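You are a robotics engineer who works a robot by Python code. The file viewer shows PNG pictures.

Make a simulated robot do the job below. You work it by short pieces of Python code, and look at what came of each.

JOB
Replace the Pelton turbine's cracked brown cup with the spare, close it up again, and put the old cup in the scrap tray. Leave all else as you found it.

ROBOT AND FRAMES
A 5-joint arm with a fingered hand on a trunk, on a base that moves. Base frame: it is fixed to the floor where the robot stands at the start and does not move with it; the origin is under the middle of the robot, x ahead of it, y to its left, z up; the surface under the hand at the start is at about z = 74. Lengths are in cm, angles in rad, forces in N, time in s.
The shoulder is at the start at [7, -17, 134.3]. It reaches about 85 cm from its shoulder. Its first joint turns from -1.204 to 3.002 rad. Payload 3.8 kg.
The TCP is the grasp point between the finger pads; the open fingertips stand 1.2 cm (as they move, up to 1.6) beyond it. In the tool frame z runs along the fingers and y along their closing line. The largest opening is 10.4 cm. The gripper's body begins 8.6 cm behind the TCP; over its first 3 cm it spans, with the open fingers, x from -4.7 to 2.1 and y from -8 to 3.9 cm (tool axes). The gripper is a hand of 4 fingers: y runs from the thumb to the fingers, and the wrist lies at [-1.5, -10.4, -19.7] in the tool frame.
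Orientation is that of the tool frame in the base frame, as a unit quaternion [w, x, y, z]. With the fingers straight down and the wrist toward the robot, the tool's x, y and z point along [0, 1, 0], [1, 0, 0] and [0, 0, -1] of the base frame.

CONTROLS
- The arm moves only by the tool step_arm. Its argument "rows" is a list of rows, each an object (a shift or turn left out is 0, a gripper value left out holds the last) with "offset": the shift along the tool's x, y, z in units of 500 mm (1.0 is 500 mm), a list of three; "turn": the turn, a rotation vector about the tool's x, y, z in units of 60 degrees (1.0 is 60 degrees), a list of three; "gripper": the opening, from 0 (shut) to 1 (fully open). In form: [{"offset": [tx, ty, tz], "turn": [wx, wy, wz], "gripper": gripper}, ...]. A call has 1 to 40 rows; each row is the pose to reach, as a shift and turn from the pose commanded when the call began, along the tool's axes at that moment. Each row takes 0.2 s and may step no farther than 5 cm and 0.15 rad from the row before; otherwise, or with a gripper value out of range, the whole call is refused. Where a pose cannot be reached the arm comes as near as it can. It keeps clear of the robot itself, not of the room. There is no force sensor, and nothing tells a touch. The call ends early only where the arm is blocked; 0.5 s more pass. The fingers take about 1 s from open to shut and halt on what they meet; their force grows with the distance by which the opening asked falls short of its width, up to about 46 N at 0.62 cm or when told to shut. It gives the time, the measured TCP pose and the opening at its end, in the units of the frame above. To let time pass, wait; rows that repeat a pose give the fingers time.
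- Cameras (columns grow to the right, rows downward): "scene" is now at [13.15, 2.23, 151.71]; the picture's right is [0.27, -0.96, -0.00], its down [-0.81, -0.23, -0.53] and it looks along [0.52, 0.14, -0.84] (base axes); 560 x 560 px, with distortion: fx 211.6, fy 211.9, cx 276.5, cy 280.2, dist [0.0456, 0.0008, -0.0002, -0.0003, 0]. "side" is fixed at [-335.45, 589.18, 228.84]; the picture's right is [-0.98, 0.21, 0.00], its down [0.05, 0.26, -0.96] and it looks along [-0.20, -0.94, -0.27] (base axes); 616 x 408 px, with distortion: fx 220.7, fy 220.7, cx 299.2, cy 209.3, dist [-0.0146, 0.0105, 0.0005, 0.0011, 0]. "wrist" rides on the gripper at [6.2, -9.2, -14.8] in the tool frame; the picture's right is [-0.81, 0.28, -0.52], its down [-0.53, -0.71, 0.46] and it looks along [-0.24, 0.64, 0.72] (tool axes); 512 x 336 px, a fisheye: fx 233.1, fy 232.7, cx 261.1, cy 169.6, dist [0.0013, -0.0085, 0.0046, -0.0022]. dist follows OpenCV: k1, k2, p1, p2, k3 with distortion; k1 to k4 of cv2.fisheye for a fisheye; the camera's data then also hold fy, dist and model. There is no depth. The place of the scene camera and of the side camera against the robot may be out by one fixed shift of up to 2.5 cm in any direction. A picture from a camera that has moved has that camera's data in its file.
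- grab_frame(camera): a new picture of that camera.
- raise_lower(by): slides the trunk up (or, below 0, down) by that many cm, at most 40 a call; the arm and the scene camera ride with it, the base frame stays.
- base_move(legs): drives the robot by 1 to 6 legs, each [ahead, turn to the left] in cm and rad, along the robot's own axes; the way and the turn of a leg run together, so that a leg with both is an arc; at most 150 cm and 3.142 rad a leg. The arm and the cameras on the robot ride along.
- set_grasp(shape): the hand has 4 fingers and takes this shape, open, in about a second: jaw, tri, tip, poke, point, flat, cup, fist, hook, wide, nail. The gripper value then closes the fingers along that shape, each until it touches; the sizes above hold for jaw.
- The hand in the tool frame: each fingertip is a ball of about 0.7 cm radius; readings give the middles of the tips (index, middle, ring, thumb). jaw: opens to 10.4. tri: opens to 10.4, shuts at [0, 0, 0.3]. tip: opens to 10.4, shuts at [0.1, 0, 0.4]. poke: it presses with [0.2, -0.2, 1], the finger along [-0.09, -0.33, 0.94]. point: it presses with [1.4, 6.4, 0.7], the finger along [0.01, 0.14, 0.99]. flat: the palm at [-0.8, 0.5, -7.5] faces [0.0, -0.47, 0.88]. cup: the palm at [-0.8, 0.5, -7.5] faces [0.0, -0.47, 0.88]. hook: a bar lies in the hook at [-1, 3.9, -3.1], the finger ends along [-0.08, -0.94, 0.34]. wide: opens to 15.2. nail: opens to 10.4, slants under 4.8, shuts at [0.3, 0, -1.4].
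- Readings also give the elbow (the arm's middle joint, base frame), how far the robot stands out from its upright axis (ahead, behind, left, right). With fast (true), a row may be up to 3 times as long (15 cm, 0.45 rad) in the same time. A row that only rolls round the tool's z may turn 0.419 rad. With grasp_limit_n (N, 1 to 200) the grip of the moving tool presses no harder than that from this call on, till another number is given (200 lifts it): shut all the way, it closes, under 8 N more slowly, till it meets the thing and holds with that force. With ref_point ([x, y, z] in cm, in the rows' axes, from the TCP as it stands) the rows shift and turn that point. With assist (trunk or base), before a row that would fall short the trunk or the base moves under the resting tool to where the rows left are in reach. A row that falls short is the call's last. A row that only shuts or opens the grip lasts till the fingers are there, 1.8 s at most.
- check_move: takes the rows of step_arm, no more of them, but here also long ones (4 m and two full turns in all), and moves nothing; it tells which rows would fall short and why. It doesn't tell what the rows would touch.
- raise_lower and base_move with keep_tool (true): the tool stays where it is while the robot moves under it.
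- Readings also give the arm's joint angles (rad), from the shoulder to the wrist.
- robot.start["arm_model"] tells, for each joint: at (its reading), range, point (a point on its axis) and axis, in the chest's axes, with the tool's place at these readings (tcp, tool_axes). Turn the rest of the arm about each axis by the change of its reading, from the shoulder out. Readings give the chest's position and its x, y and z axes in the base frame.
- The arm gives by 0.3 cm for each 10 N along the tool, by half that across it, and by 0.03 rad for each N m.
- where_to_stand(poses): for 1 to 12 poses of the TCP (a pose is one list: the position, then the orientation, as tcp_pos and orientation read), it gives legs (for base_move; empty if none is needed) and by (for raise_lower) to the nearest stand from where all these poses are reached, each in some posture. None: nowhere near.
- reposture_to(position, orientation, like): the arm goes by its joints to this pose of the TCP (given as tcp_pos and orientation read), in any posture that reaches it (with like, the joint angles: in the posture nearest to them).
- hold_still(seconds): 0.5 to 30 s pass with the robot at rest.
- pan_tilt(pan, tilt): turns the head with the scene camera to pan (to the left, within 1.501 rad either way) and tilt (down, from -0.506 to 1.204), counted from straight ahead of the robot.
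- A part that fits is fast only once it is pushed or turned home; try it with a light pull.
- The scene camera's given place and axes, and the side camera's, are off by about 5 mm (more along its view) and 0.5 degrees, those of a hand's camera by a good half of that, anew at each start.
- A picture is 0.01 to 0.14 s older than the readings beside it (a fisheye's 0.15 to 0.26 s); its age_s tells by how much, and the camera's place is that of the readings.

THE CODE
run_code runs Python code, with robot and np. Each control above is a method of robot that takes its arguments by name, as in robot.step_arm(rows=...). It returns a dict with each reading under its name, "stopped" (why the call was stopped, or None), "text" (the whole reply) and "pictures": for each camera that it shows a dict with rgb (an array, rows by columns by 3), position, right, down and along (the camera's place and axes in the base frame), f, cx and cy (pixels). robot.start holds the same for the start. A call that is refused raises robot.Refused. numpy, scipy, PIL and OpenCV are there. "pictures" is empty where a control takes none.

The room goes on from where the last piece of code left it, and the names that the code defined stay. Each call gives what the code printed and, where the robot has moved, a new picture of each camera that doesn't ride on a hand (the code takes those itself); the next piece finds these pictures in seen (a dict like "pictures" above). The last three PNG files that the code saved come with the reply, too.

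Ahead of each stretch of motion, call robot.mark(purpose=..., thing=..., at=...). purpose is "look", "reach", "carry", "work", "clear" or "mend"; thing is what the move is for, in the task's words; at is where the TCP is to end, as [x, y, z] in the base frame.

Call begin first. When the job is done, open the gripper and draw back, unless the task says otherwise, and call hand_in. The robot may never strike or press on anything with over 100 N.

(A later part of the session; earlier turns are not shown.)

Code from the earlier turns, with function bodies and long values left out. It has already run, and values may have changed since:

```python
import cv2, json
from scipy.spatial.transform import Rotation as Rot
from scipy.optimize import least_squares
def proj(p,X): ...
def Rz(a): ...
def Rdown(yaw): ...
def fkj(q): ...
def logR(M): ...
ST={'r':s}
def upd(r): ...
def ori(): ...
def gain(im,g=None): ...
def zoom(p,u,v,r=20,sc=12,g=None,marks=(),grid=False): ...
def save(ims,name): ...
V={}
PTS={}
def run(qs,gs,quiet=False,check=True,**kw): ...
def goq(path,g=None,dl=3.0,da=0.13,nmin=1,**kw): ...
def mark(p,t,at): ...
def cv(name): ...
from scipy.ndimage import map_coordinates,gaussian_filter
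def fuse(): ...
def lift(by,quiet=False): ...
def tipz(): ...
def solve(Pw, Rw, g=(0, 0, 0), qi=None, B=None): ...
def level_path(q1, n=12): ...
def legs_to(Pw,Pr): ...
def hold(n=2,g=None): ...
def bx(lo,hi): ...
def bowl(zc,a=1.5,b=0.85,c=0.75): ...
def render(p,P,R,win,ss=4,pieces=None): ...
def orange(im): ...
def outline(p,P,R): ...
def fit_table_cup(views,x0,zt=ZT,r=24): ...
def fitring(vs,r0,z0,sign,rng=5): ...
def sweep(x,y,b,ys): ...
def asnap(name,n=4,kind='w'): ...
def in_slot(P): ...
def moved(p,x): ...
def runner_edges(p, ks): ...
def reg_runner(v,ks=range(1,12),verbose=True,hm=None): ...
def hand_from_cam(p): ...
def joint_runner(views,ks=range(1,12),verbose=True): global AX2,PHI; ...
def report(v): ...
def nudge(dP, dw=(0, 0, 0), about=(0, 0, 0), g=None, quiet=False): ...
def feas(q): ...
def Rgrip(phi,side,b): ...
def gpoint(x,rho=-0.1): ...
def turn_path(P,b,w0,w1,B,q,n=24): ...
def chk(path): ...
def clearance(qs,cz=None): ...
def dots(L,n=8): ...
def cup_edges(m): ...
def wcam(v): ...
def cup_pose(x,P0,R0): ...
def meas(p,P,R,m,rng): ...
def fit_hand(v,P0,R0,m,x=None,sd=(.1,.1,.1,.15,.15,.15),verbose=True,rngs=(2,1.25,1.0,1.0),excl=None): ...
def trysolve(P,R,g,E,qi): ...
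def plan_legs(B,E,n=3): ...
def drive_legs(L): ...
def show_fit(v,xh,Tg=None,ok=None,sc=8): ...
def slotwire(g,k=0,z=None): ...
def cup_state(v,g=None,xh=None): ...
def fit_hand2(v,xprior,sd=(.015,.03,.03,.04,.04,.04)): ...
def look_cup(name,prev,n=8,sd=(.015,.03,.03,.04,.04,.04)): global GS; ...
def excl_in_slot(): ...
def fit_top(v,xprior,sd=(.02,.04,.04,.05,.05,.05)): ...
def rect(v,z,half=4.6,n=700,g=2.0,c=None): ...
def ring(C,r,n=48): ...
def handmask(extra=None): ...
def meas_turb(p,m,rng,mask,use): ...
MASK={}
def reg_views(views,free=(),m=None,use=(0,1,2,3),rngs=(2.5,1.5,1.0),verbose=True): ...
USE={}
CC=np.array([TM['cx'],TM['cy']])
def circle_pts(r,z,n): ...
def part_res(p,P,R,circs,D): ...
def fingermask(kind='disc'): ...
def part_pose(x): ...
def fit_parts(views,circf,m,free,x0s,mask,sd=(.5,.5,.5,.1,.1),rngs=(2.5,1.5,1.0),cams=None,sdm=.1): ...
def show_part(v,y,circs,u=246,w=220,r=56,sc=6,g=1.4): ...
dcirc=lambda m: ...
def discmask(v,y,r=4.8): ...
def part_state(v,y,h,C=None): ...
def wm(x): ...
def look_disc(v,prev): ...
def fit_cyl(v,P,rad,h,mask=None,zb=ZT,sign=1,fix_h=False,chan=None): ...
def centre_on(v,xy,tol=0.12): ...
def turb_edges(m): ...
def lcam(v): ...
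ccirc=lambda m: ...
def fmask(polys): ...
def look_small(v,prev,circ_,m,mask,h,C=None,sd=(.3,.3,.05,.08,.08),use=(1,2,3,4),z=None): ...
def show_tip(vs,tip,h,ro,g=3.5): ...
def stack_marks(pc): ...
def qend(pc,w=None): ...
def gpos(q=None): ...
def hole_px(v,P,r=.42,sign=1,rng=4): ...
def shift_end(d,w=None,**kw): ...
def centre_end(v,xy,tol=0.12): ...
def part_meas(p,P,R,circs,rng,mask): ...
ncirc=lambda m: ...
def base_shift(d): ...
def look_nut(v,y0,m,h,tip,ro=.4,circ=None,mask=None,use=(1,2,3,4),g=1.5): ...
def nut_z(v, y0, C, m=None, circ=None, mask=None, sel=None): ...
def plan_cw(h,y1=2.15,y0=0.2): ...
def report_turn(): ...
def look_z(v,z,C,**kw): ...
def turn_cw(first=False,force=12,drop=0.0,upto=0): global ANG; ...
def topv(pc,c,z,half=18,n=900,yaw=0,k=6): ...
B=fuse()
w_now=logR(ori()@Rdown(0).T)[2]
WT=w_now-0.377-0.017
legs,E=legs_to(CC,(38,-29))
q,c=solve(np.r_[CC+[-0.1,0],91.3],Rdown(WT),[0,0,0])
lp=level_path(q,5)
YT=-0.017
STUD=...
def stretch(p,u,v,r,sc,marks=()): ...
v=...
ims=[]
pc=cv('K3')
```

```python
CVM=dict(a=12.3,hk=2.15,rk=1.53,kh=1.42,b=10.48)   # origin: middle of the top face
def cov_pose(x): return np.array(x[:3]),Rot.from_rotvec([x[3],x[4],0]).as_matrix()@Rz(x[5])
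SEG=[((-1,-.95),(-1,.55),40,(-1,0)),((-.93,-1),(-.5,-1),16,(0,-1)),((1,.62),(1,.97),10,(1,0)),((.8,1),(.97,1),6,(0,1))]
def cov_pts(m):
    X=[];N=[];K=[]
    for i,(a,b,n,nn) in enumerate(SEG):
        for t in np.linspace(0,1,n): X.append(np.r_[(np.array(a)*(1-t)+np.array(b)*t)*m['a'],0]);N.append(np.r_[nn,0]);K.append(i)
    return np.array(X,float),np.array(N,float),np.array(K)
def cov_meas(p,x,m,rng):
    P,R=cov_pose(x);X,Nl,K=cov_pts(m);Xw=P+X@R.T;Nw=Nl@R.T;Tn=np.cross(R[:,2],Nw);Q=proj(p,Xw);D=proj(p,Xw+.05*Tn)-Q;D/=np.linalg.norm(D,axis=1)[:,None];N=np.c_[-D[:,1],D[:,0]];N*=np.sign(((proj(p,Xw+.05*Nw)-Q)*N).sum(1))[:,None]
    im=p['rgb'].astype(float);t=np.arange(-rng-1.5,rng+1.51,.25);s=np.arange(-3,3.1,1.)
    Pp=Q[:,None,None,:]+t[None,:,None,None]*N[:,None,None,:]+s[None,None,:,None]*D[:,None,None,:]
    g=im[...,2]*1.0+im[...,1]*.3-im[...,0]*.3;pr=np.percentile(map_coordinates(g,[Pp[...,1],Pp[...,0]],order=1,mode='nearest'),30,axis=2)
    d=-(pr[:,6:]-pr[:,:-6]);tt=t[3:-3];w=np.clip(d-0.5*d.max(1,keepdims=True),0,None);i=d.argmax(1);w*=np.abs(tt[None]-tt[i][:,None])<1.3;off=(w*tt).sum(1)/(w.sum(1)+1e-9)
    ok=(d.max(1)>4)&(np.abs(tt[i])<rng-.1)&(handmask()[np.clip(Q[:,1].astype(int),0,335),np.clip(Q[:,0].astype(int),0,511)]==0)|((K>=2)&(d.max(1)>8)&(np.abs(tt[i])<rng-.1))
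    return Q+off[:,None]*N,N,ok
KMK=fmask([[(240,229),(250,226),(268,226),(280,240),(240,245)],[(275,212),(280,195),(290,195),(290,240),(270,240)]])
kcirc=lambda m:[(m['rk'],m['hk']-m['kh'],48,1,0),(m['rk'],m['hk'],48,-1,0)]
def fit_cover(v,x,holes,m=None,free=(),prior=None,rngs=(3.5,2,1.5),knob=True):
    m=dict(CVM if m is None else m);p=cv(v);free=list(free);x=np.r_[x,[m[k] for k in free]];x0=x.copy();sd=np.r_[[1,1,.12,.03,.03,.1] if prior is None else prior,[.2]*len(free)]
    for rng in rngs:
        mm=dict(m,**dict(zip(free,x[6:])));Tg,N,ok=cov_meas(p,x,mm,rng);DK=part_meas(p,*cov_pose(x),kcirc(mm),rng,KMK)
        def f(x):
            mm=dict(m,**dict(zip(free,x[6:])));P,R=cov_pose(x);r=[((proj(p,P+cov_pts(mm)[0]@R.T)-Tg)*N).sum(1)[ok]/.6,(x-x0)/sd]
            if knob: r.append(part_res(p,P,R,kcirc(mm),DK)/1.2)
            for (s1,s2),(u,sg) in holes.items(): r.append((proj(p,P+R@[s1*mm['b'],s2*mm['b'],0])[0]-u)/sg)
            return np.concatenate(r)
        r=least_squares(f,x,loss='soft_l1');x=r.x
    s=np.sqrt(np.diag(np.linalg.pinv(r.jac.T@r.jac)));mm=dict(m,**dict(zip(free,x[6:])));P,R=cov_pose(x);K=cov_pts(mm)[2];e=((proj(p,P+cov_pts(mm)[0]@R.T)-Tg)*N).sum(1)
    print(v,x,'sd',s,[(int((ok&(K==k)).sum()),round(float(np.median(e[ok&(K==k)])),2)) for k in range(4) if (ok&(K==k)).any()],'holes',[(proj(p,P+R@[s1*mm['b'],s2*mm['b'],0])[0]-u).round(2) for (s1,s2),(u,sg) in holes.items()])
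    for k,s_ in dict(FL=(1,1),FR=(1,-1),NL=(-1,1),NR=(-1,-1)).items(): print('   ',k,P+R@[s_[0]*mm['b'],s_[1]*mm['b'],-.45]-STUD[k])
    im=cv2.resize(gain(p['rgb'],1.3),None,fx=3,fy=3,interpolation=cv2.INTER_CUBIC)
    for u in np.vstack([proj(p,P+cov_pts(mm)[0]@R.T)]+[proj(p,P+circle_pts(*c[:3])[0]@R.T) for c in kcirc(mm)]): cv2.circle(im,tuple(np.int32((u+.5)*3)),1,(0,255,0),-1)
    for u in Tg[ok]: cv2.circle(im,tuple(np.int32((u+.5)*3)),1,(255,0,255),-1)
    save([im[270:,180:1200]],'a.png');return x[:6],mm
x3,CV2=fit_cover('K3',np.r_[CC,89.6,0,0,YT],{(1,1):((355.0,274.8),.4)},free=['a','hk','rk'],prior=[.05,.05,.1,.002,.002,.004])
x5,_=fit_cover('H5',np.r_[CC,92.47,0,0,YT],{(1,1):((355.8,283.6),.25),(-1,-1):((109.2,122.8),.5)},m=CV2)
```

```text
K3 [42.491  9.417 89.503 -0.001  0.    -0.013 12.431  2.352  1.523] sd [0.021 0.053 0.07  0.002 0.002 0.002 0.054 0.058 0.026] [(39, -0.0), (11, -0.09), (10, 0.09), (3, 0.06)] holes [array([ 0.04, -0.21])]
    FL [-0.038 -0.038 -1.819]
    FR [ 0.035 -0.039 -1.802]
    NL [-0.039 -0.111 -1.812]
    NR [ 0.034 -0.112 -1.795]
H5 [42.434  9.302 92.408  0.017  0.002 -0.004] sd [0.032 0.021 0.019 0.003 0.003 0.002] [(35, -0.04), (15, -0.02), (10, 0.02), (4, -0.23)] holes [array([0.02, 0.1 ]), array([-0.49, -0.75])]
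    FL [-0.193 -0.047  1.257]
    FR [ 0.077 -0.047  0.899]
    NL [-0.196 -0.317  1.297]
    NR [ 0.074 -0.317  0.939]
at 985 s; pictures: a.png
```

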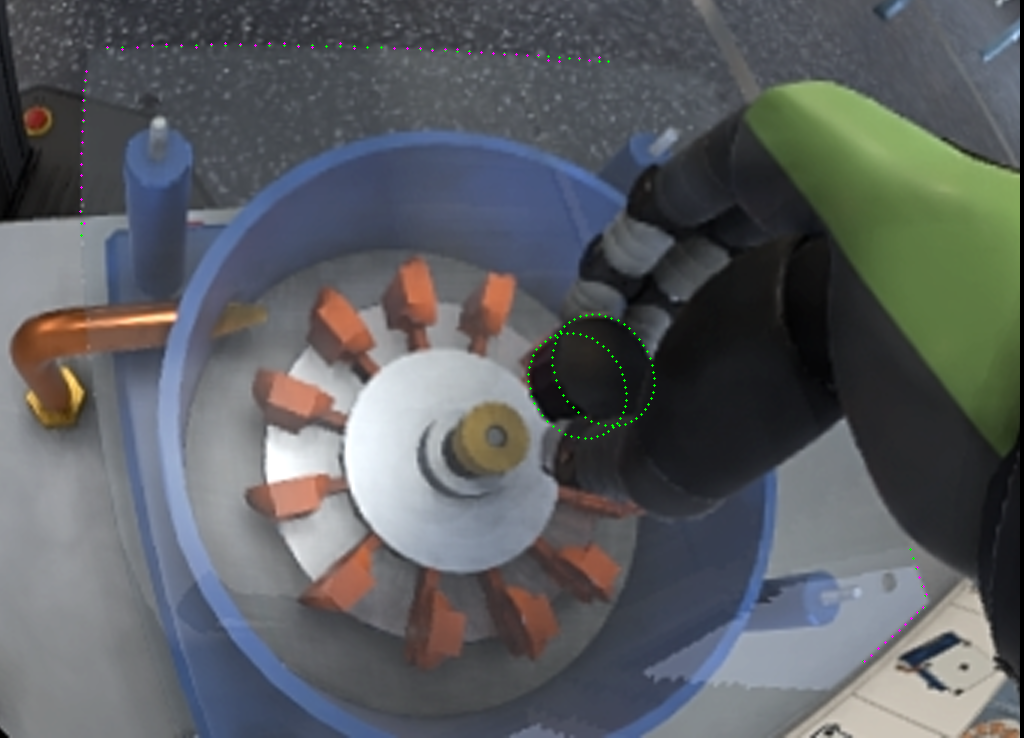

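```python
BLUE=[.9,.1,-1.0]
def post_meas(pc,xy,z,r,rng,mask): return part_meas(pc,np.r_[xy,z],np.eye(3),[(r,0,40,-1,0),(r,0,40,1,-1)],rng,mask)
pviews=['SP4','SP15','U7','E5','E10','D5','D1','O5','F5','G26','H5','K4','F11']
for v in('G26','F11'): USE[v]=(1,2,3,4);MASK[v]=handmask()
reg_views(['G26','F11'],verbose=False)
ks=['FL','FR','NL','NR'];x=np.r_[np.concatenate([STUD[k][:2] for k in ks]),89.1,.97];HMK=handmask()
for rng in(2.5,1.5,1.25):
    D=[]
    for v in pviews:
        for i,k in enumerate(ks):
            uv=proj(cv(v),np.r_[x[2*i:2*i+2],x[8]])[0]
            if 15<uv[0]<497 and 12<uv[1]<324 and HMK[int(uv[1]),int(uv[0])]==0 and np.linalg.norm(cv(v)['position']-STUD[k])>6:
                D.append((v,i,cv(v),post_meas(cv(v),x[2*i:2*i+2],x[8],x[9],rng,HMK)))
    f=lambda x:np.concatenate([part_res(pc,np.r_[x[2*i:2*i+2],x[8]],np.eye(3),[(x[9],0,40),(x[9],0,40)],d)/.4 for v,i,pc,d in D])
    r=least_squares(f,x,loss='cauchy',f_scale=1.5);x=r.x
print(x,np.sqrt(np.diag(np.linalg.pinv(r.jac.T@r.jac))))
PZ,PR_=x[8],x[9]
for v,i,pc,d in D:
    y=least_squares(lambda y:part_res(pc,np.r_[y,PZ],np.eye(3),[(PR_,0,40)]*2,d)/.4,x[2*i:2*i+2],loss='cauchy',f_scale=1.5).x;print(v,ks[i],(y-x[2*i:2*i+2]).round(2),[int(k[2].sum()) for k in d],end=' | ')
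S4=x[:8].reshape(4,2);print();print(S4-np.array([STUD[k][:2] for k in ks]),S4.mean(0)-CC)
Sg=np.array([(1,1),(1,-1),(-1,1),(-1,-1)]);r=least_squares(lambda y:(y[:2]+Sg@Rz(y[2])[:2,:2].T*y[3]-S4).ravel(),[42.5,9.5,0,10.5]);print(r.x,r.fun)
```

```text
[53.132 19.767 52.75  -1.159 32.24  20.117 31.843 -0.762 89.048  1.16 ] [0.012 0.021 0.021 0.011 0.009 0.019 0.013 0.005 0.019 0.003]
SP4 FL [0.03 0.02] [14, 14] | SP4 FR [-0.03 -0.  ] [16, 17] | SP4 NL [ 0.02 -0.  ] [16, 17] | SP15 FL [-0.01  0.01] [18, 15] | SP15 FR [0.01 0.  ] [17, 17] | SP15 NL [0.02 0.01] [17, 15] | U7 FL [0.02 0.02] [15, 16] | U7 FR [0.01 0.01] [16, 16] | U7 NL [0.04 0.01] [18, 14] | E5 FL [0.01 0.01] [16, 16] | E5 NR [ 0.04 -0.01] [16, 14] | E10 FL [0.02 0.03] [17, 14] | E10 NR [0.02 0.01] [18, 13] | D5 FL [0.03 0.04] [17, 16] | D5 NL [-0.07  0.02] [14, 15] | D5 NR [-0.   -0.01] [18, 15] | D1 FL [-0.02  0.  ] [18, 14] | D1 NL [-0.09  0.  ] [14, 16] | D1 NR [-0.05 -0.  ] [16, 12] | O5 FL [-0.03  0.03] [16, 15] | O5 NL [-0.09  0.  ] [18, 16] | O5 NR [-0.02  0.  ] [18, 15] | F5 FL [ 0.01 -0.02] [17, 18] | F5 NR [ 0.03 -0.  ] [17, 16] | G26 FL [-0.03 -0.  ] [18, 16] | G26 NR [ 0.04 -0.01] [16, 14] | H5 FL [ 0.05 -0.02] [17, 13] | H5 NR [-0.02  0.03] [17, 14] | K4 FL [-0.01 -0.1 ] [17, 12] | K4 NL [ 0.01 -0.02] [13, 17] | K4 NR [-0.08 -0.  ] [17, 11] | F11 FL [-0.03 -0.02] [17, 15] | F11 NR [ 0. -0.] [16, 16] | 
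[[-0.017 -0.025]
 [-0.044  0.006]
 [ 0.047 -0.032]
 [ 0.007  0.047]] [-0.002 -0.001]
[42.491  9.491 -0.018 10.452] [ 0.    -0.017  0.001  0.009 -0.008  0.015  0.007 -0.007]
at 985 s; pictures: none, as the robot has not moved
```

```python
YT=-0.018;STUD={k:np.r_[CC+Rz(YT)[:2,:2]@np.array(s)*10.452,90.83] for k,s in dict(FL=(1,1),FR=(1,-1),NL=(-1,1),NR=(-1,-1)).items()}
CVM['b']=10.452
x3,CV2=fit_cover('K3',np.r_[CC,89.5,0,0,YT],{(1,1):((355.0,274.8),.4)},free=['a','hk','rk'],prior=[.05,.05,.05,.002,.002,.004])
HOLES={(1,1):((355.8,283.6),.25),(-1,-1):((109.2,122.8),.5)}
x5,_=fit_cover('H5',x5,HOLES,m=CV2)
def cover_fix(v,x):
    Ph,Rh=hand_from_cam(cv(v));ab=Rh.T@(x[:3]-Ph)
    return nudge(CC-x[:2],(-x[3],-x[4],YT-x[5]),about=ab),ab
(q1,dz),ab=cover_fix('H5',x5);print(ab,q1-ST['q'])
goq(q1,nmin=2)
lift(90.83+0.45+0.35-(x5[2]+dz))
asnap('H6',40);v='H6';USE[v]=(1,2,3,4);MASK[v]=handmask();reg_views([v]);pc=cv(v);ims=[]
for k in('NR','NL','FL'):
    uv=proj(pc,STUD[k]+[0,0,.4])[0];ims.append(stretch(pc,uv[0],uv[1],18,13,[(proj(pc,ring(STUD[k],.25,10)),(0,255,0)),(proj(pc,ring(STUD[k]+[0,0,.8],.42,12)),(255,0,0))]))
save(ims,'b.png')
```

```text
K3 [42.491  9.42  89.498 -0.001  0.    -0.014 12.435  2.352  1.524] sd [0.02  0.04  0.043 0.002 0.002 0.002 0.036 0.058 0.025] [(39, -0.01), (11, -0.1), (10, 0.11), (3, 0.08)] holes [array([-0.16, -0.3 ])]
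    FL [-0.048 -0.024 -1.791]
    FR [ 0.045 -0.026 -1.777]
    NL [-0.049 -0.117 -1.786]
    NR [ 0.044 -0.119 -1.772]
H5 [42.435  9.302 92.407  0.018  0.002 -0.004] sd [0.032 0.021 0.02  0.003 0.003 0.002] [(35, -0.01), (15, -0.0), (10, 0.09), (4, -0.16)] holes [array([-0.14,  0.01]), array([-0.16, -0.45])]
    FL [-0.2   -0.038  1.292]
    FR [ 0.086 -0.038  0.922]
    NL [-0.203 -0.325  1.332]
    NR [ 0.083 -0.325  0.961]
nudge dz 0.18
[0.168 0.076 1.814] [ 0.001  0.02  -0.002 -0.003  0.034]
 t 986.1 tcp [42.5   9.63 94.38] w 2.19 dq [-0.001 -0.003  0.001 -0.001 -0.003] drot [-0.002  0.002  0.002] chest [  2.279 -15.936 130.575] [2.23, -15.78, 130.62]
lift t 987.0 tcp [42.36  9.67 93.39] w 2.19 dq [0.003 0.    0.003 0.001 0.   ] drot [-0.     0.003  0.002] chest [  2.138 -15.896 129.585] [2.35, -15.82, 129.61]
H6 [-0.     0.     0.     0.016 -0.098  0.012] [(20, 0.24), (56, 0.17), (58, 0.16)]
at 987 s; pictures: scene, side, a.png, b.png
```

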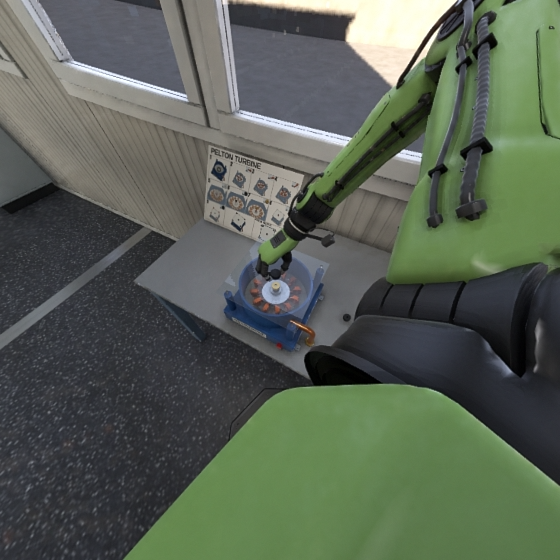

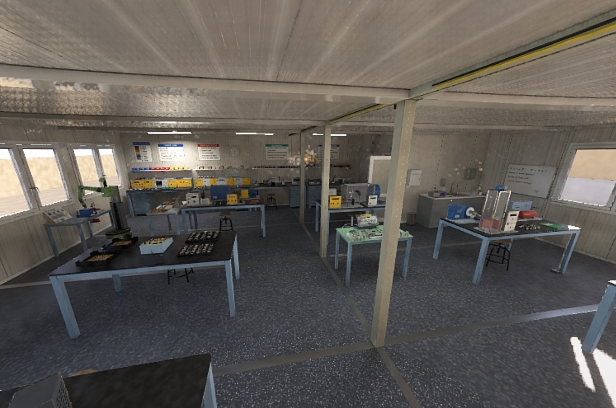

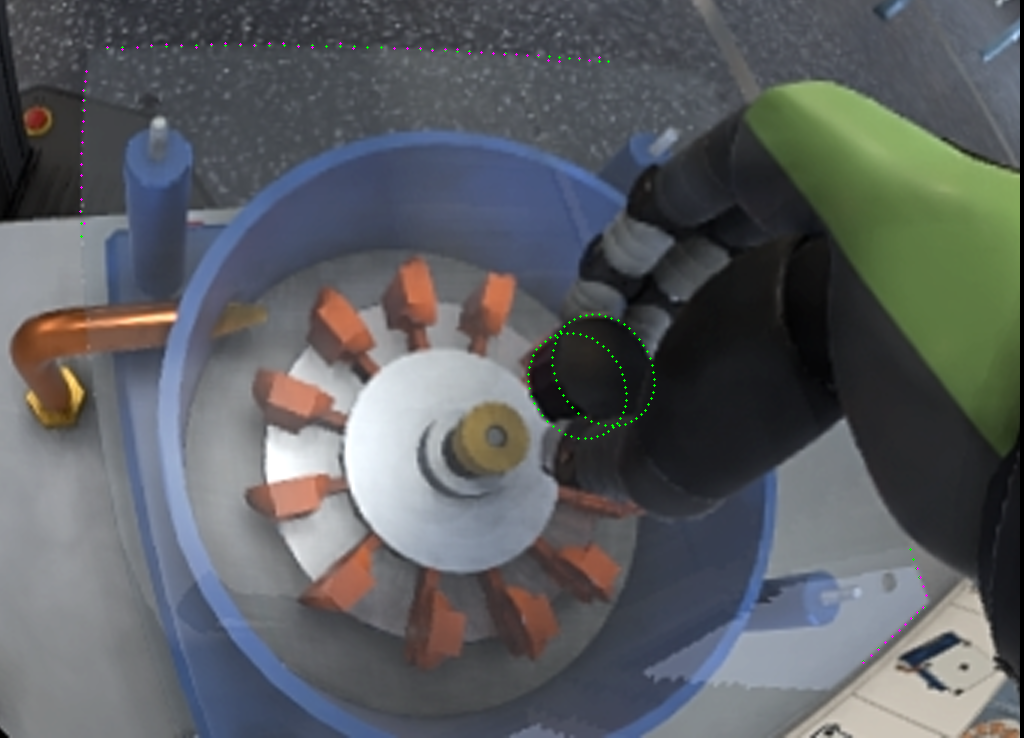

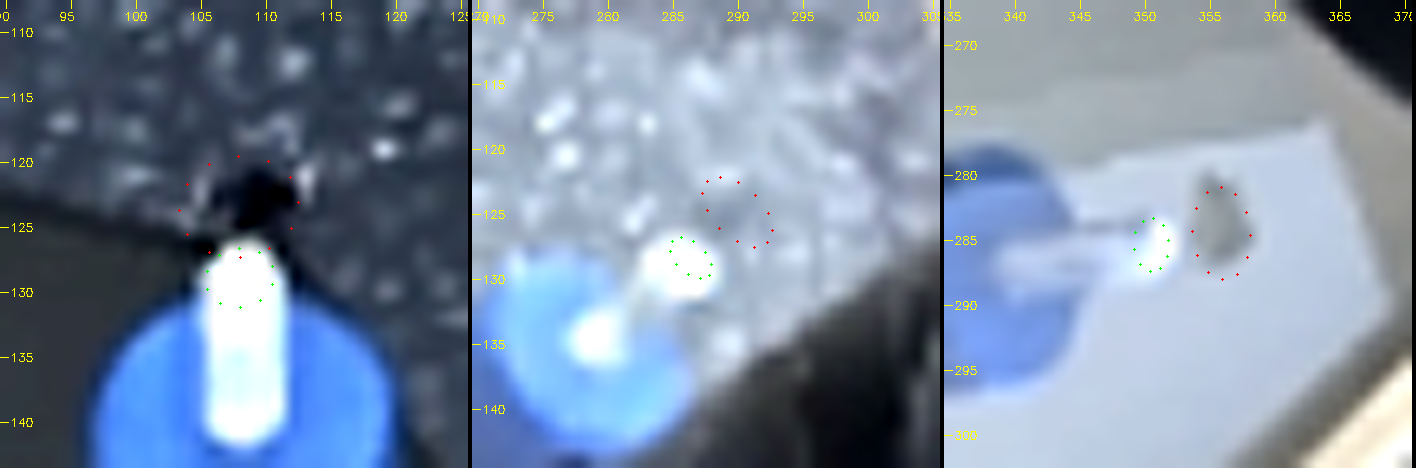

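```python
def hole_centroid(v,u,r=5,chan=(-.3,.3,1.)):
    im=V[v][0]['rgb'].astype(float)@np.array(chan);u0,v0=np.int32(np.round(u));sub=im[v0-r:v0+r+1,u0-r+1:u0+r];bg=np.percentile(sub,70);w=np.clip(bg-sub-.25*(bg-sub.min()),0,None);yy,xx=np.mgrid[v0-r:v0+r+1,u0-r+1:u0+r]
    return np.array([(w*xx).sum(),(w*yy).sum()])/w.sum()
print([hole_centroid(v,(355.8,283.5)) for v in('H5','H6')])
HOLES={(1,1):(hole_centroid('H6',(355.8,283.5)),.25),(-1,-1):((109.0,122.9),.5)}
x6,_=fit_cover('H6',np.r_[CC,91.63,0,0,YT],HOLES,m=CV2);print(hand_from_cam(cv('H6'))[0])
def studpx(v):
    pc=cv(v)
    for k in('FL','NR','NL'):
        d=post_meas(pc,STUD[k][:2],PZ,PR_,1.5,HMK*0);y=least_squares(lambda y:part_res(pc,np.r_[y,PZ],np.eye(3),[(PR_,0,40)]*2,d)/.4,STUD[k][:2],loss='cauchy',f_scale=1.5).x;print(k,'post seen at',y-STUD[k][:2])
studpx('H6')
```

```text
[array([355.792, 282.754]), array([355.8  , 283.668])]
H6 [42.401  9.572 91.612  0.007  0.008 -0.02 ] sd [0.029 0.019 0.018 0.003 0.003 0.002] [(37, 0.07), (14, 0.02), (10, -0.06), (5, 0.18)] holes [array([-0.04, -0.  ]), array([-0.07, -0.57])]
    FL [-0.08   0.068  0.318]
    FR [-0.112  0.069  0.175]
    NL [-0.079  0.099  0.49 ]
    NR [-0.111  0.1    0.347]
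[42.573  9.69  93.413]
FL post seen at [ 0.011 -0.014]
NR post seen at [ 0.004 -0.034]
NL post seen at [-0.071  0.001]
at 987 s; pictures: a.png
```

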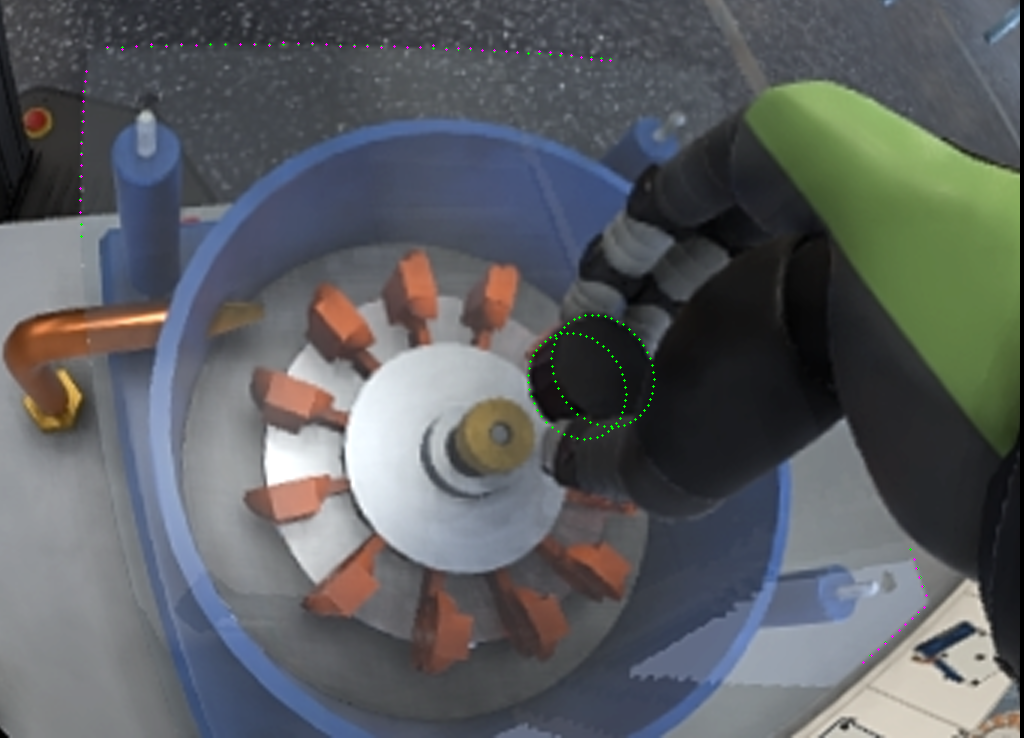

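```python
(q1,dz),ab=cover_fix('H6',x6)
assert dz>-0.3
run([q1,q1],[0,0],check=False)
def look_cover(v,x0,nr=(109.0,122.9),usefl=True):
    asnap(v,40);USE[v]=(1,2,3,4);MASK[v]=handmask();reg_views([v]);pc=cv(v);H={(-1,-1):(nr,.7)} if nr else {}
    if usefl: H[(1,1)]=(hole_centroid(v,(355.8,283.5)),.3)
    x,_=fit_cover(v,x0,H,m=CV2,prior=[1,1,.4,.03,.03,.1]);ims=[];P,R=cov_pose(x);print('hand',hand_from_cam(pc)[0],'tipz',tipz())
    for k,s_ in(('NR',(-1,-1)),('NL',(-1,1)),('FL',(1,1))):
        uv=proj(pc,STUD[k])[0];ims.append(stretch(pc,uv[0],uv[1],18,13,[(proj(pc,ring(STUD[k],.25,10)),(0,255,0)),(proj(pc,ring(np.r_[STUD[k][:2],(P+R@[s_[0]*10.45,s_[1]*10.45,0])[2]],.42,12)),(255,0,0))]))
    save(ims,'b.png');return x
x7=look_cover('H7',np.r_[CC,x6[2]+dz,0,0,YT])
```

```text
nudge dz -0.18
 t 987.5 tcp [42.45  9.66 93.13] w 2.23 dq [ 0.     0.001  0.005 -0.004  0.   ] drot [0.    0.001 0.001] chest [  2.151 -15.837 129.502] [2.38, -15.81, 129.62]
H7 [-0.001  0.005  0.    -0.02  -0.143  0.201] [(21, 0.21), (52, 0.15), (57, 0.16)]
H7 [42.396  9.495 91.582 -0.001  0.003 -0.018] sd [0.032 0.02  0.02  0.003 0.003 0.002] [(38, 0.06), (14, 0.01), (10, -0.07), (4, 0.19)] holes [array([-0.03, -0.76]), array([0.01, 0.06])]
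    FL [-0.094 -0.001  0.262]
    FR [-0.102 -0.001  0.276]
    NL [-0.094  0.007  0.329]
    NR [-0.102  0.008  0.342]
hand [42.571  9.622 93.396] tipz 93.19067356896461
at 987 s; pictures: scene, side, a.png, b.png
```

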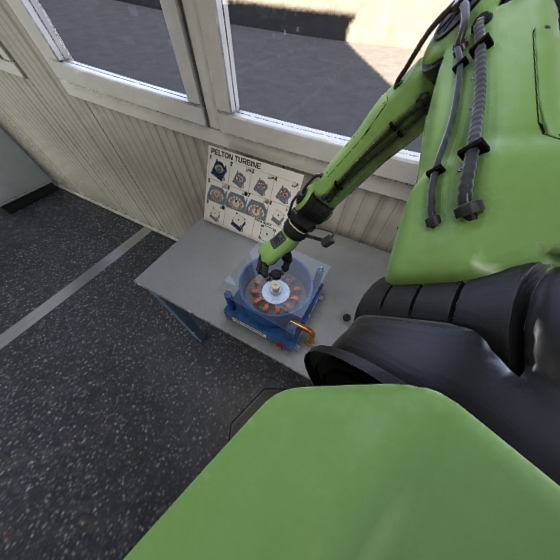

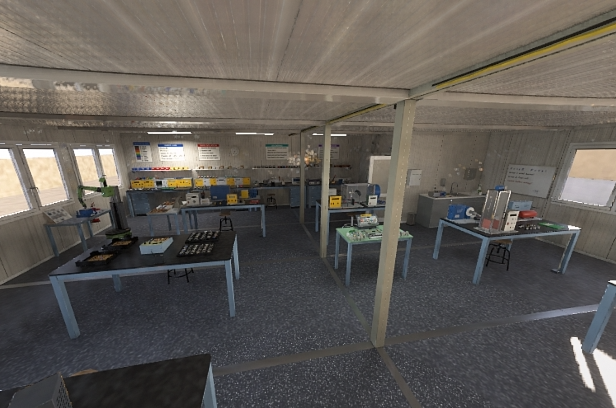

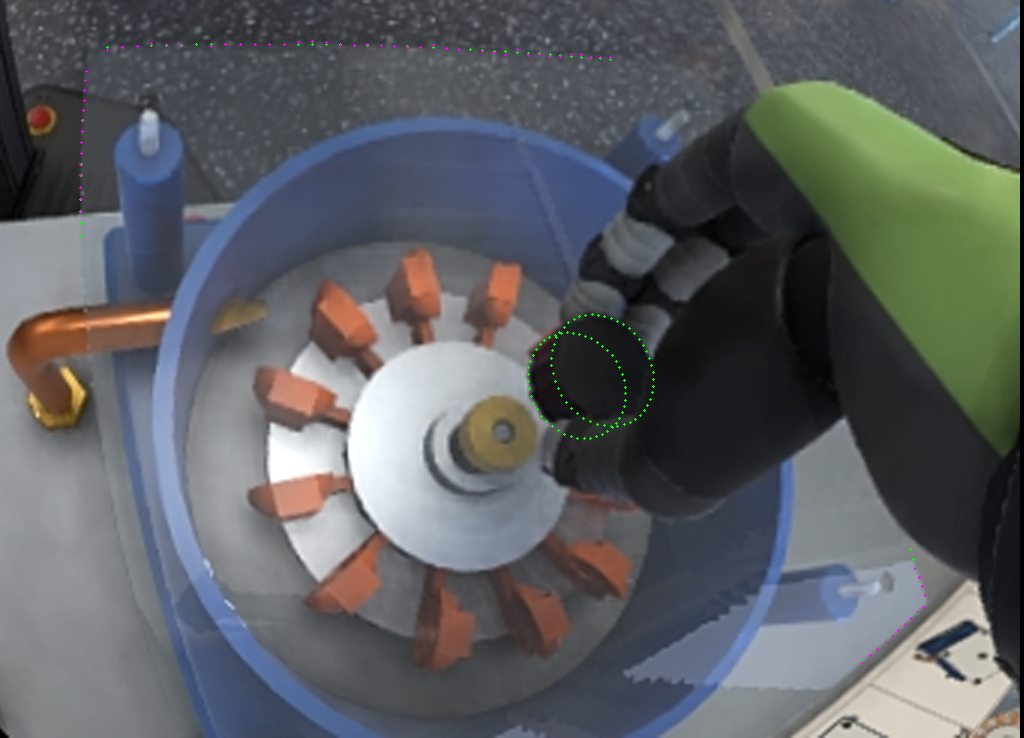

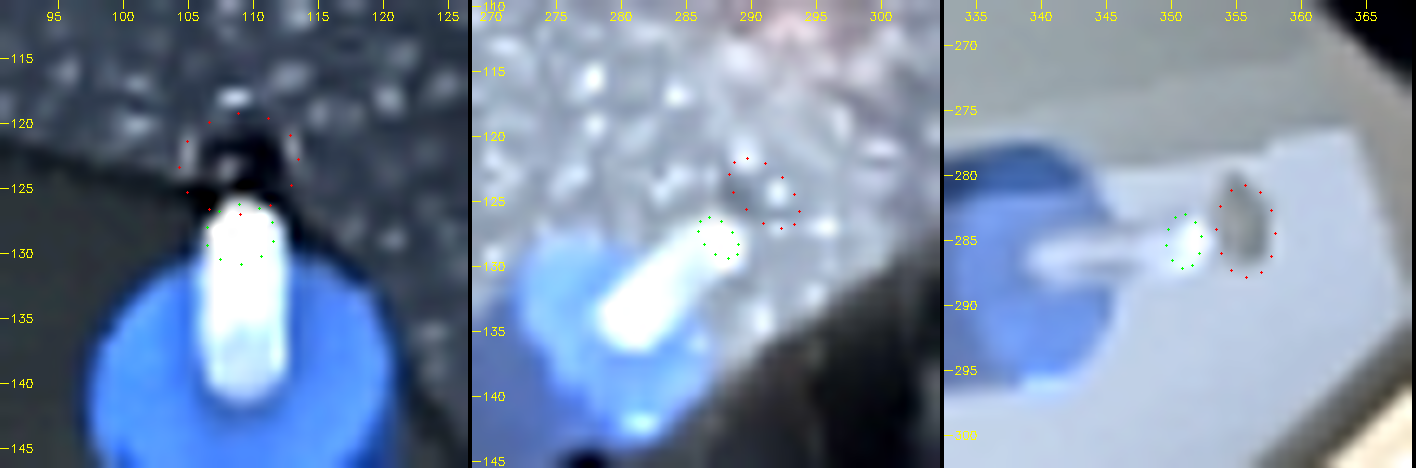

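```python
q1,dz=nudge([0.08,0.0],about=ab)
run([q1,q1],[0,0],check=False)
x8=look_cover('H8',np.r_[CC,x7[2]+dz,0,0,YT])
if np.abs(x8[:2]-CC).max()<0.07 and abs(x8[5]-YT)<0.004:
    mark('work','cover',[CC[0],CC[1],91.3])
    lift(-(x8[2]-0.45-90.83)-0.4)
    x9=look_cover('H9',x8-[0,0,.6,0,0,0],nr=None,usefl=False)
```

```text
nudge dz -0.02
 t 988.1 tcp [42.48  9.65 93.13] w 2.26 dq [ 0.001  0.001  0.007 -0.005  0.001] drot [0.    0.001 0.002] chest [  2.101 -15.847 129.52 ] [2.37, -15.82, 129.62]
H8 [-0.    -0.     0.    -0.028 -0.153  0.057] [(19, 0.16), (52, 0.17), (58, 0.19)]
H8 [42.476  9.279 91.605 -0.029 -0.007 -0.043] sd [0.032 0.032 0.034 0.004 0.003 0.003] [(37, -0.03), (3, 0.73), (10, 0.38), (6, -0.22)] holes [array([ 0.69, -6.37]), array([-0.77, -1.16])]
    FL [ 0.236 -0.493  0.106]
    FR [-0.28  -0.469  0.713]
    NL [ 0.252  0.018 -0.062]
    NR [-0.264  0.042  0.546]
hand [42.671  9.604 93.249] tipz 93.1727470675228
at 988 s; pictures: scene, side, a.png, b.png
```

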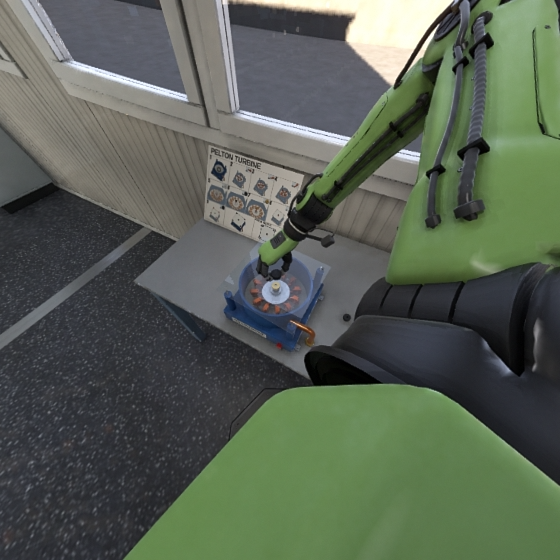

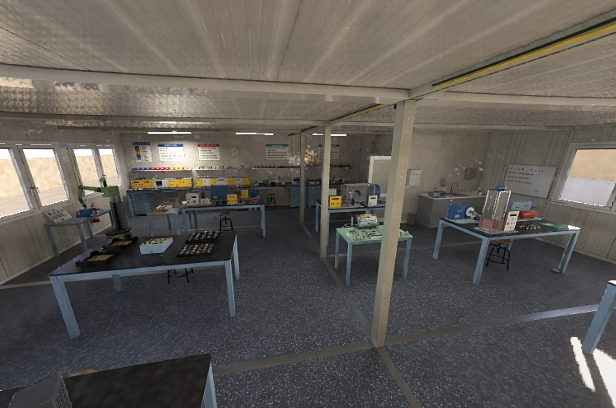

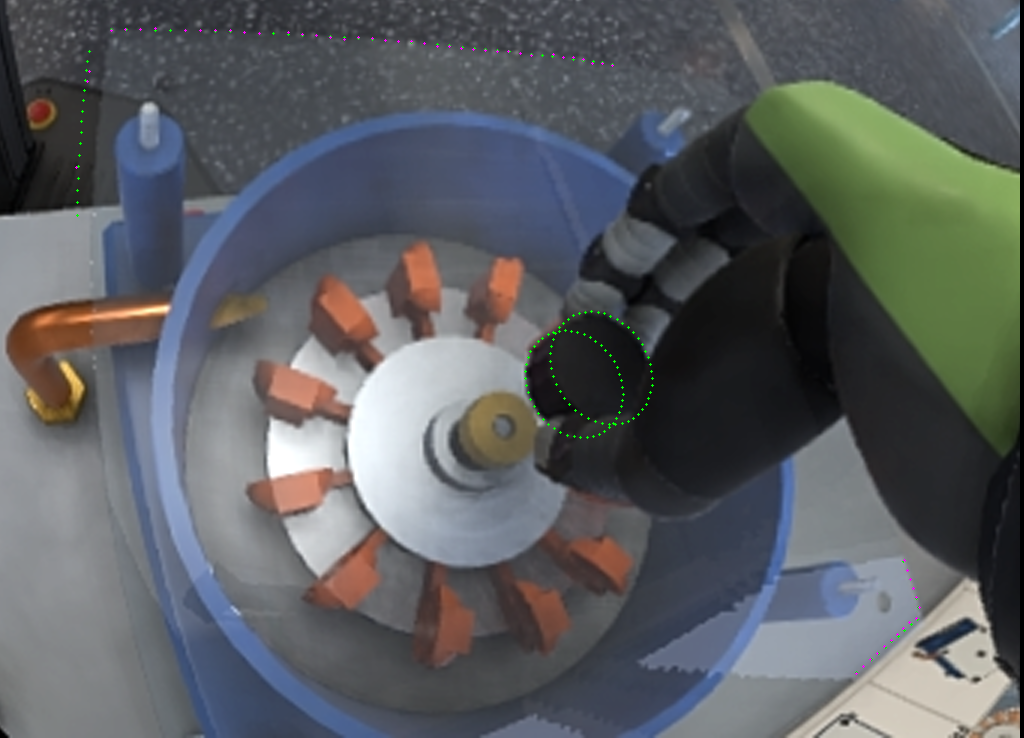

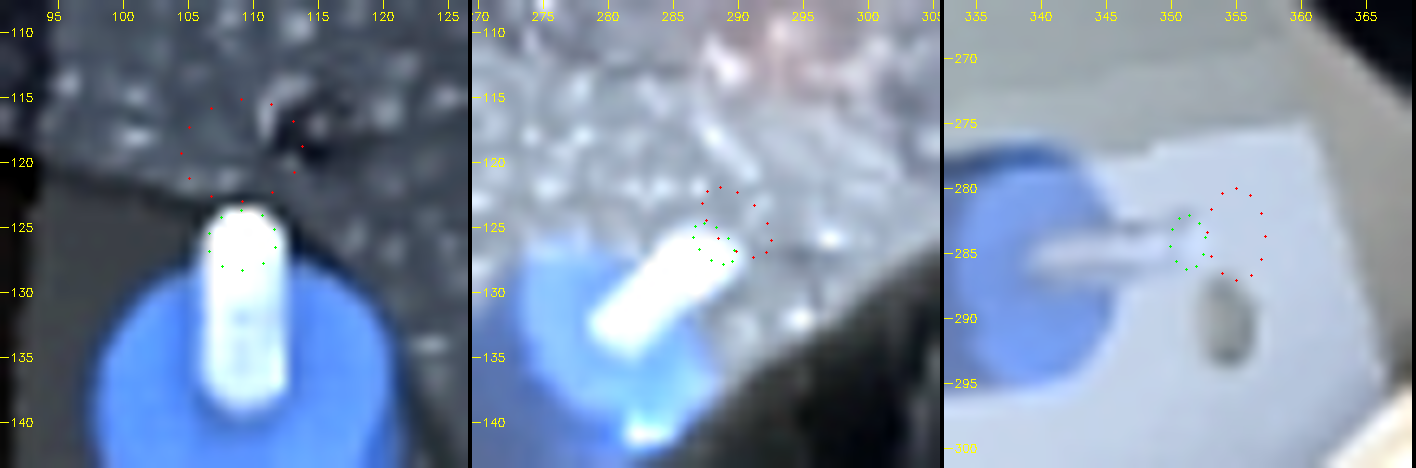

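```python
print(ST['r']['fingertips'])
H={(1,1):(hole_centroid('H8',(354.2,290.3)),.25),(-1,-1):((114.7,117.6),.7)};print(H)
x8,_=fit_cover('H8',np.r_[CC,91.45,0,0,-.065],H,m=CV2,prior=[1,1,.3,.03,.03,.1])
asnap('H8b',10);d=np.abs(V['H8b'][0]['rgb'].astype(float)-V['H8'][0]['rgb']).mean(2);print(d[280:300,345:370].mean(),d[250:270,100:130].mean())
save([zoom(wcam(v),256,213,30,8,g=2.2) for v in('H7','H8')],'b.png')
```

```text
[[0.91, 1.92, 0.32], [-0.79, 1.68, 0.38], [-2.52, -0.42, -6.53], [0.2, -2.13, 0.3]]
{(1, 1): (array([354.433, 290.571]), 0.25), (-1, -1): ((114.7, 117.6), 0.7)}
H8 [42.439  9.382 91.49   0.008 -0.004 -0.08 ] sd [0.028 0.02  0.021 0.003 0.003 0.002] [(37, -0.03), (16, 0.06), (3, -0.61), (6, 0.11)] holes [array([-0.04,  0.2 ]), array([ 0.48, -1.75])]
    FL [ 0.567 -0.79   0.332]
    FR [-0.736 -0.725  0.168]
    NL [0.632 0.514 0.253]
    NR [-0.671  0.578  0.089]
1.492 1.413888888888889
at 988 s; pictures: a.png, b.png
```

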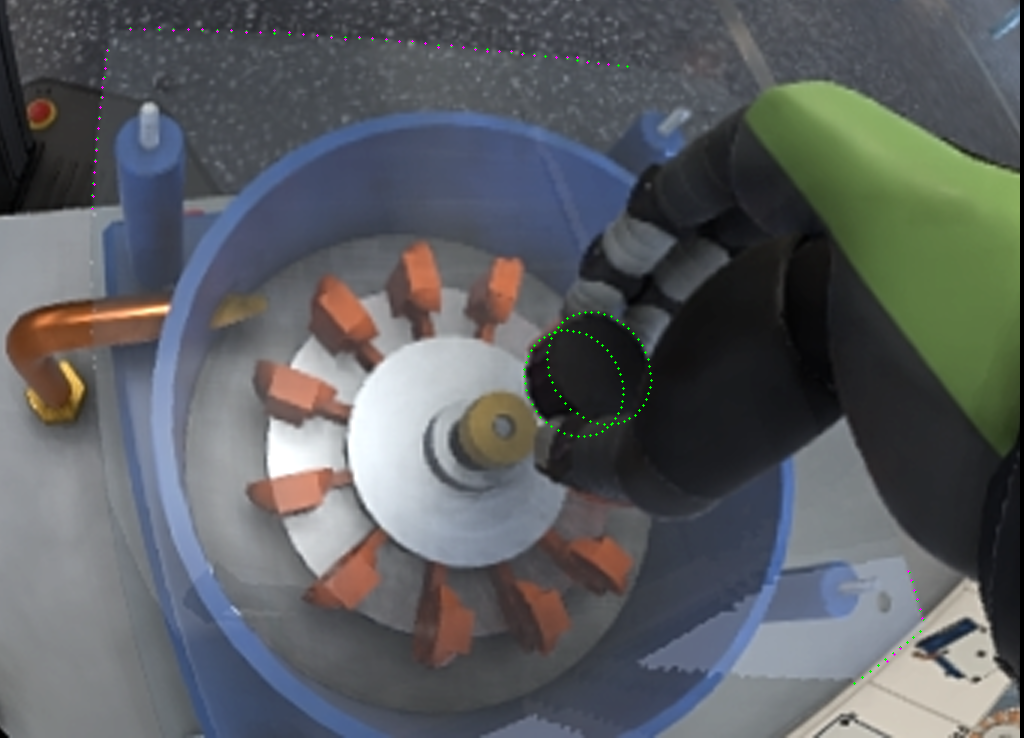

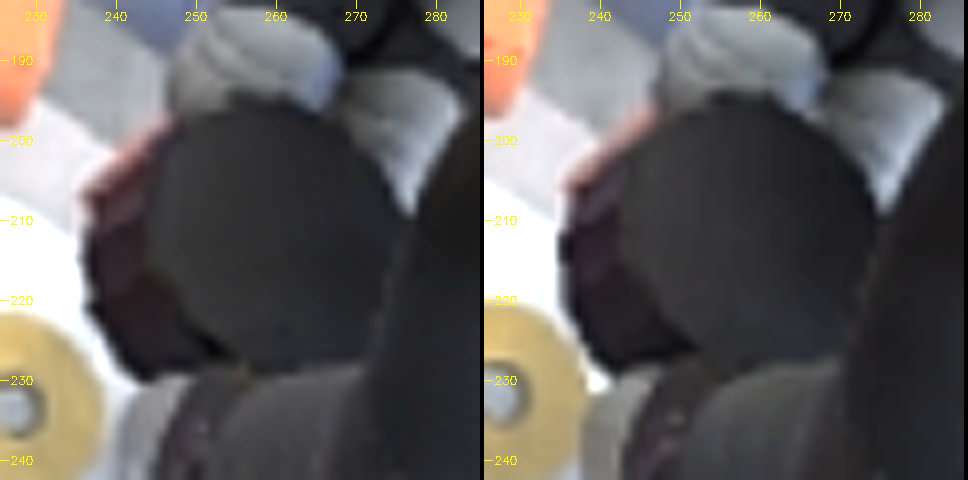

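```python
(q1,dz),ab=cover_fix('H8',x8)
if dz<0: lift(-dz+.05)
goq(q1,nmin=4,da=.03)
hold(1)
def look_cover(v,x0,fl=(354.4,290.5),nr=None):
    asnap(v,40);USE[v]=(1,2,3,4);MASK[v]=handmask();reg_views([v]);pc=cv(v);H={(-1,-1):(nr,.7)} if nr else {}
    if fl: H[(1,1)]=(hole_centroid(v,fl),.3);print(H)
    x,_=fit_cover(v,x0,H,m=CV2,prior=[1,1,.4,.03,.03,.1]);ims=[];P,R=cov_pose(x);print('hand',hand_from_cam(pc)[0],'tipz',tipz(),ST['r']['fingertips'])
    for k,s_ in(('NR',(-1,-1)),('NL',(-1,1)),('FL',(1,1))):
        uv=proj(pc,STUD[k])[0];ims.append(stretch(pc,uv[0],uv[1],18,13,[(proj(pc,ring(STUD[k],.25,10)),(0,255,0)),(proj(pc,ring(np.r_[STUD[k][:2],(P+R@[s_[0]*10.45,s_[1]*10.45,0])[2]],.42,12)),(255,0,0))]))
    save(ims,'b.png');return x
x9=look_cover('H9',np.r_[CC,x8[2]+max(dz,0.05),0,0,YT])
```

```text
nudge dz 0.43
 t 989.4 tcp [42.71  9.83 93.72] w 2.23 dq [-0.001  0.002  0.006 -0.006 -0.002] drot [-0.001 -0.004  0.003] chest [  2.284 -15.804 129.684] [2.32, -15.58, 129.77]
H9 [ 0.001 -0.001  0.001 -0.031  0.062 -0.086] [(20, 0.2), (54, 0.21), (58, 0.16)]
{(1, 1): (array([354.504, 286.873]), 0.3)}
H9 [42.63   9.594 91.964  0.002 -0.001  0.023] sd [0.028 0.02  0.023 0.003 0.003 0.002] [(37, 0.08), (13, 0.05), (10, 0.02), (3, -0.82)] holes [array([ 1.1 , -0.35])]
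    FL [-0.295  0.533  0.706]
    FR [0.567 0.535 0.674]
    NL [-0.292 -0.329  0.693]
    NR [ 0.569 -0.326  0.661]
hand [42.735  9.755 93.791] tipz 93.59906320422473 [[0.93, 1.88, 0.48], [-0.79, 1.68, 0.38], [-2.52, -0.42, -6.53], [0.06, -2.1, 0.27]]
at 990 s; pictures: scene, side, a.png, b.png
```

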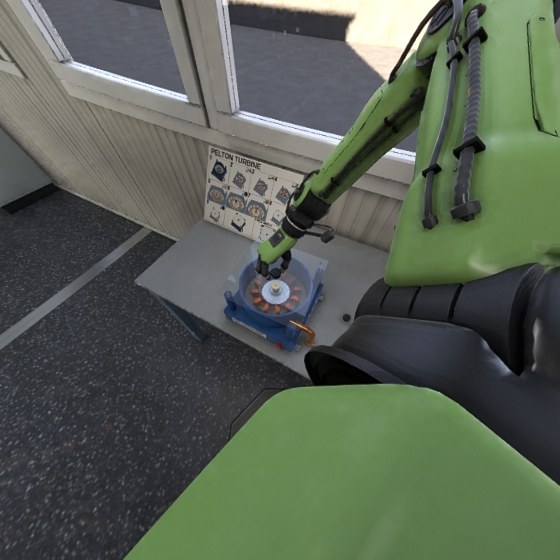

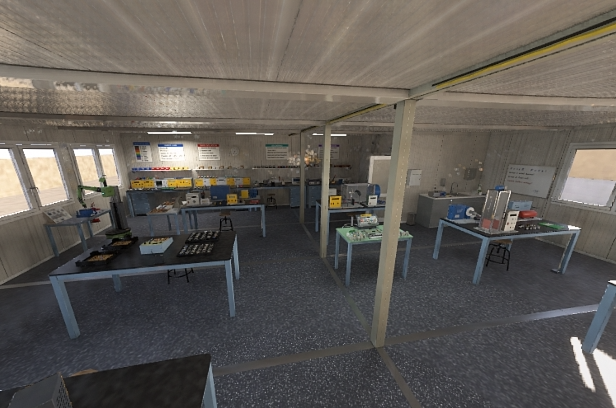

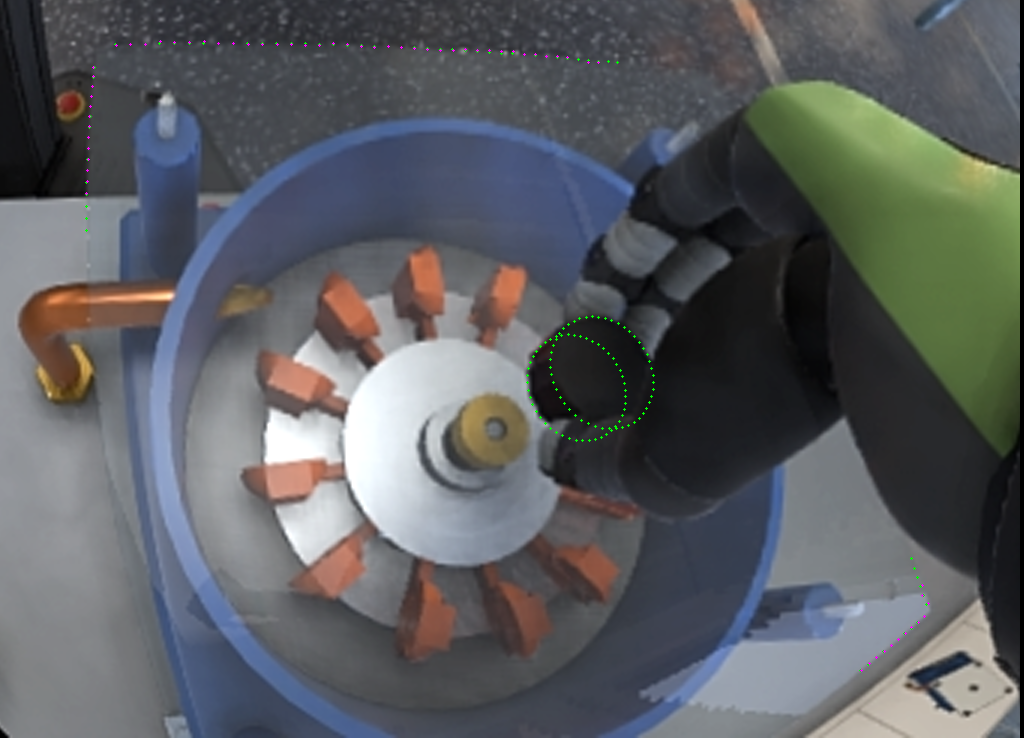

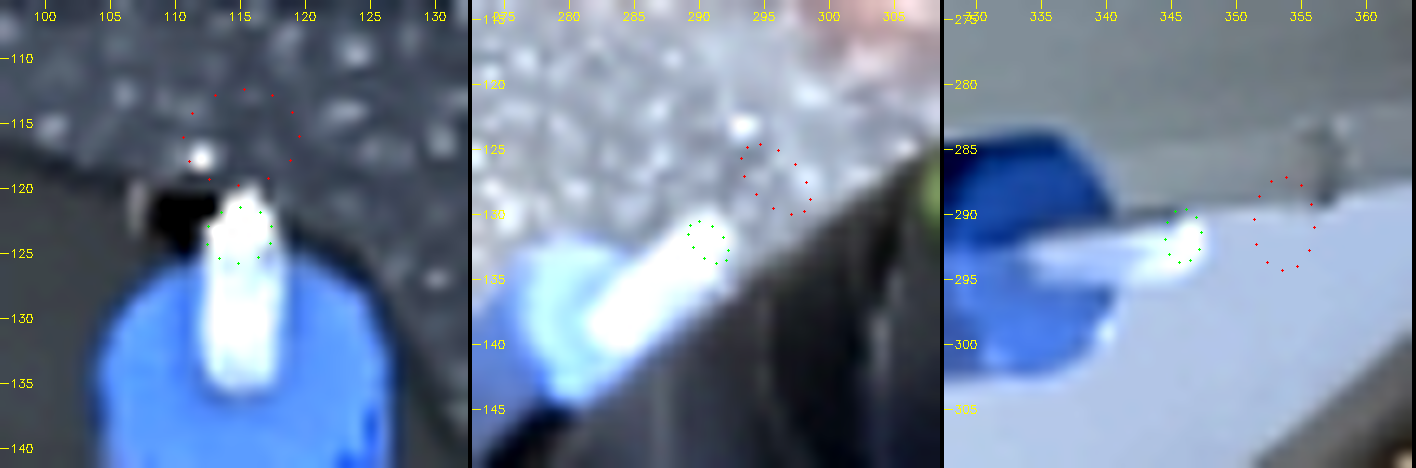

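```python
xs_=x9.copy();import io,contextlib
def quick_cover(v,x0,n=12):
    asnap(v,n);USE[v]=(1,2,3,4);MASK[v]=handmask()
    with contextlib.redirect_stdout(io.StringIO()):
        reg_views([v]);x,_=fit_cover(v,x0,{},m=CV2,prior=[.5,.5,.2,.02,.02,.1],rngs=(6,3,1.5))
    return x
for k in range(4):
    upd(robot.hold_still(seconds=0.5));xs_=quick_cover('Hq%d'%k,xs_);print(ST['r']['clock'],xs_,ST['r']['gripper_width'],np.array(ST['r']['fingertips'])[[0,1,3],:2].tolist())
```

```text
990.1 [42.597  9.598 91.966  0.005 -0.002  0.025] 2.23 [[0.93, 1.88], [-0.79, 1.68], [0.06, -2.1]]
990.6 [42.601  9.583 91.974  0.004 -0.003  0.024] 2.23 [[0.93, 1.88], [-0.79, 1.68], [0.06, -2.1]]
991.1 [42.597  9.582 91.977  0.002 -0.004  0.024] 2.23 [[0.93, 1.88], [-0.79, 1.68], [0.06, -2.1]]
991.6 [42.599  9.59  91.975  0.004 -0.004  0.024] 2.23 [[0.93, 1.88], [-0.79, 1.68], [0.06, -2.1]]
at 992 s; pictures: scene, side, a.png
```

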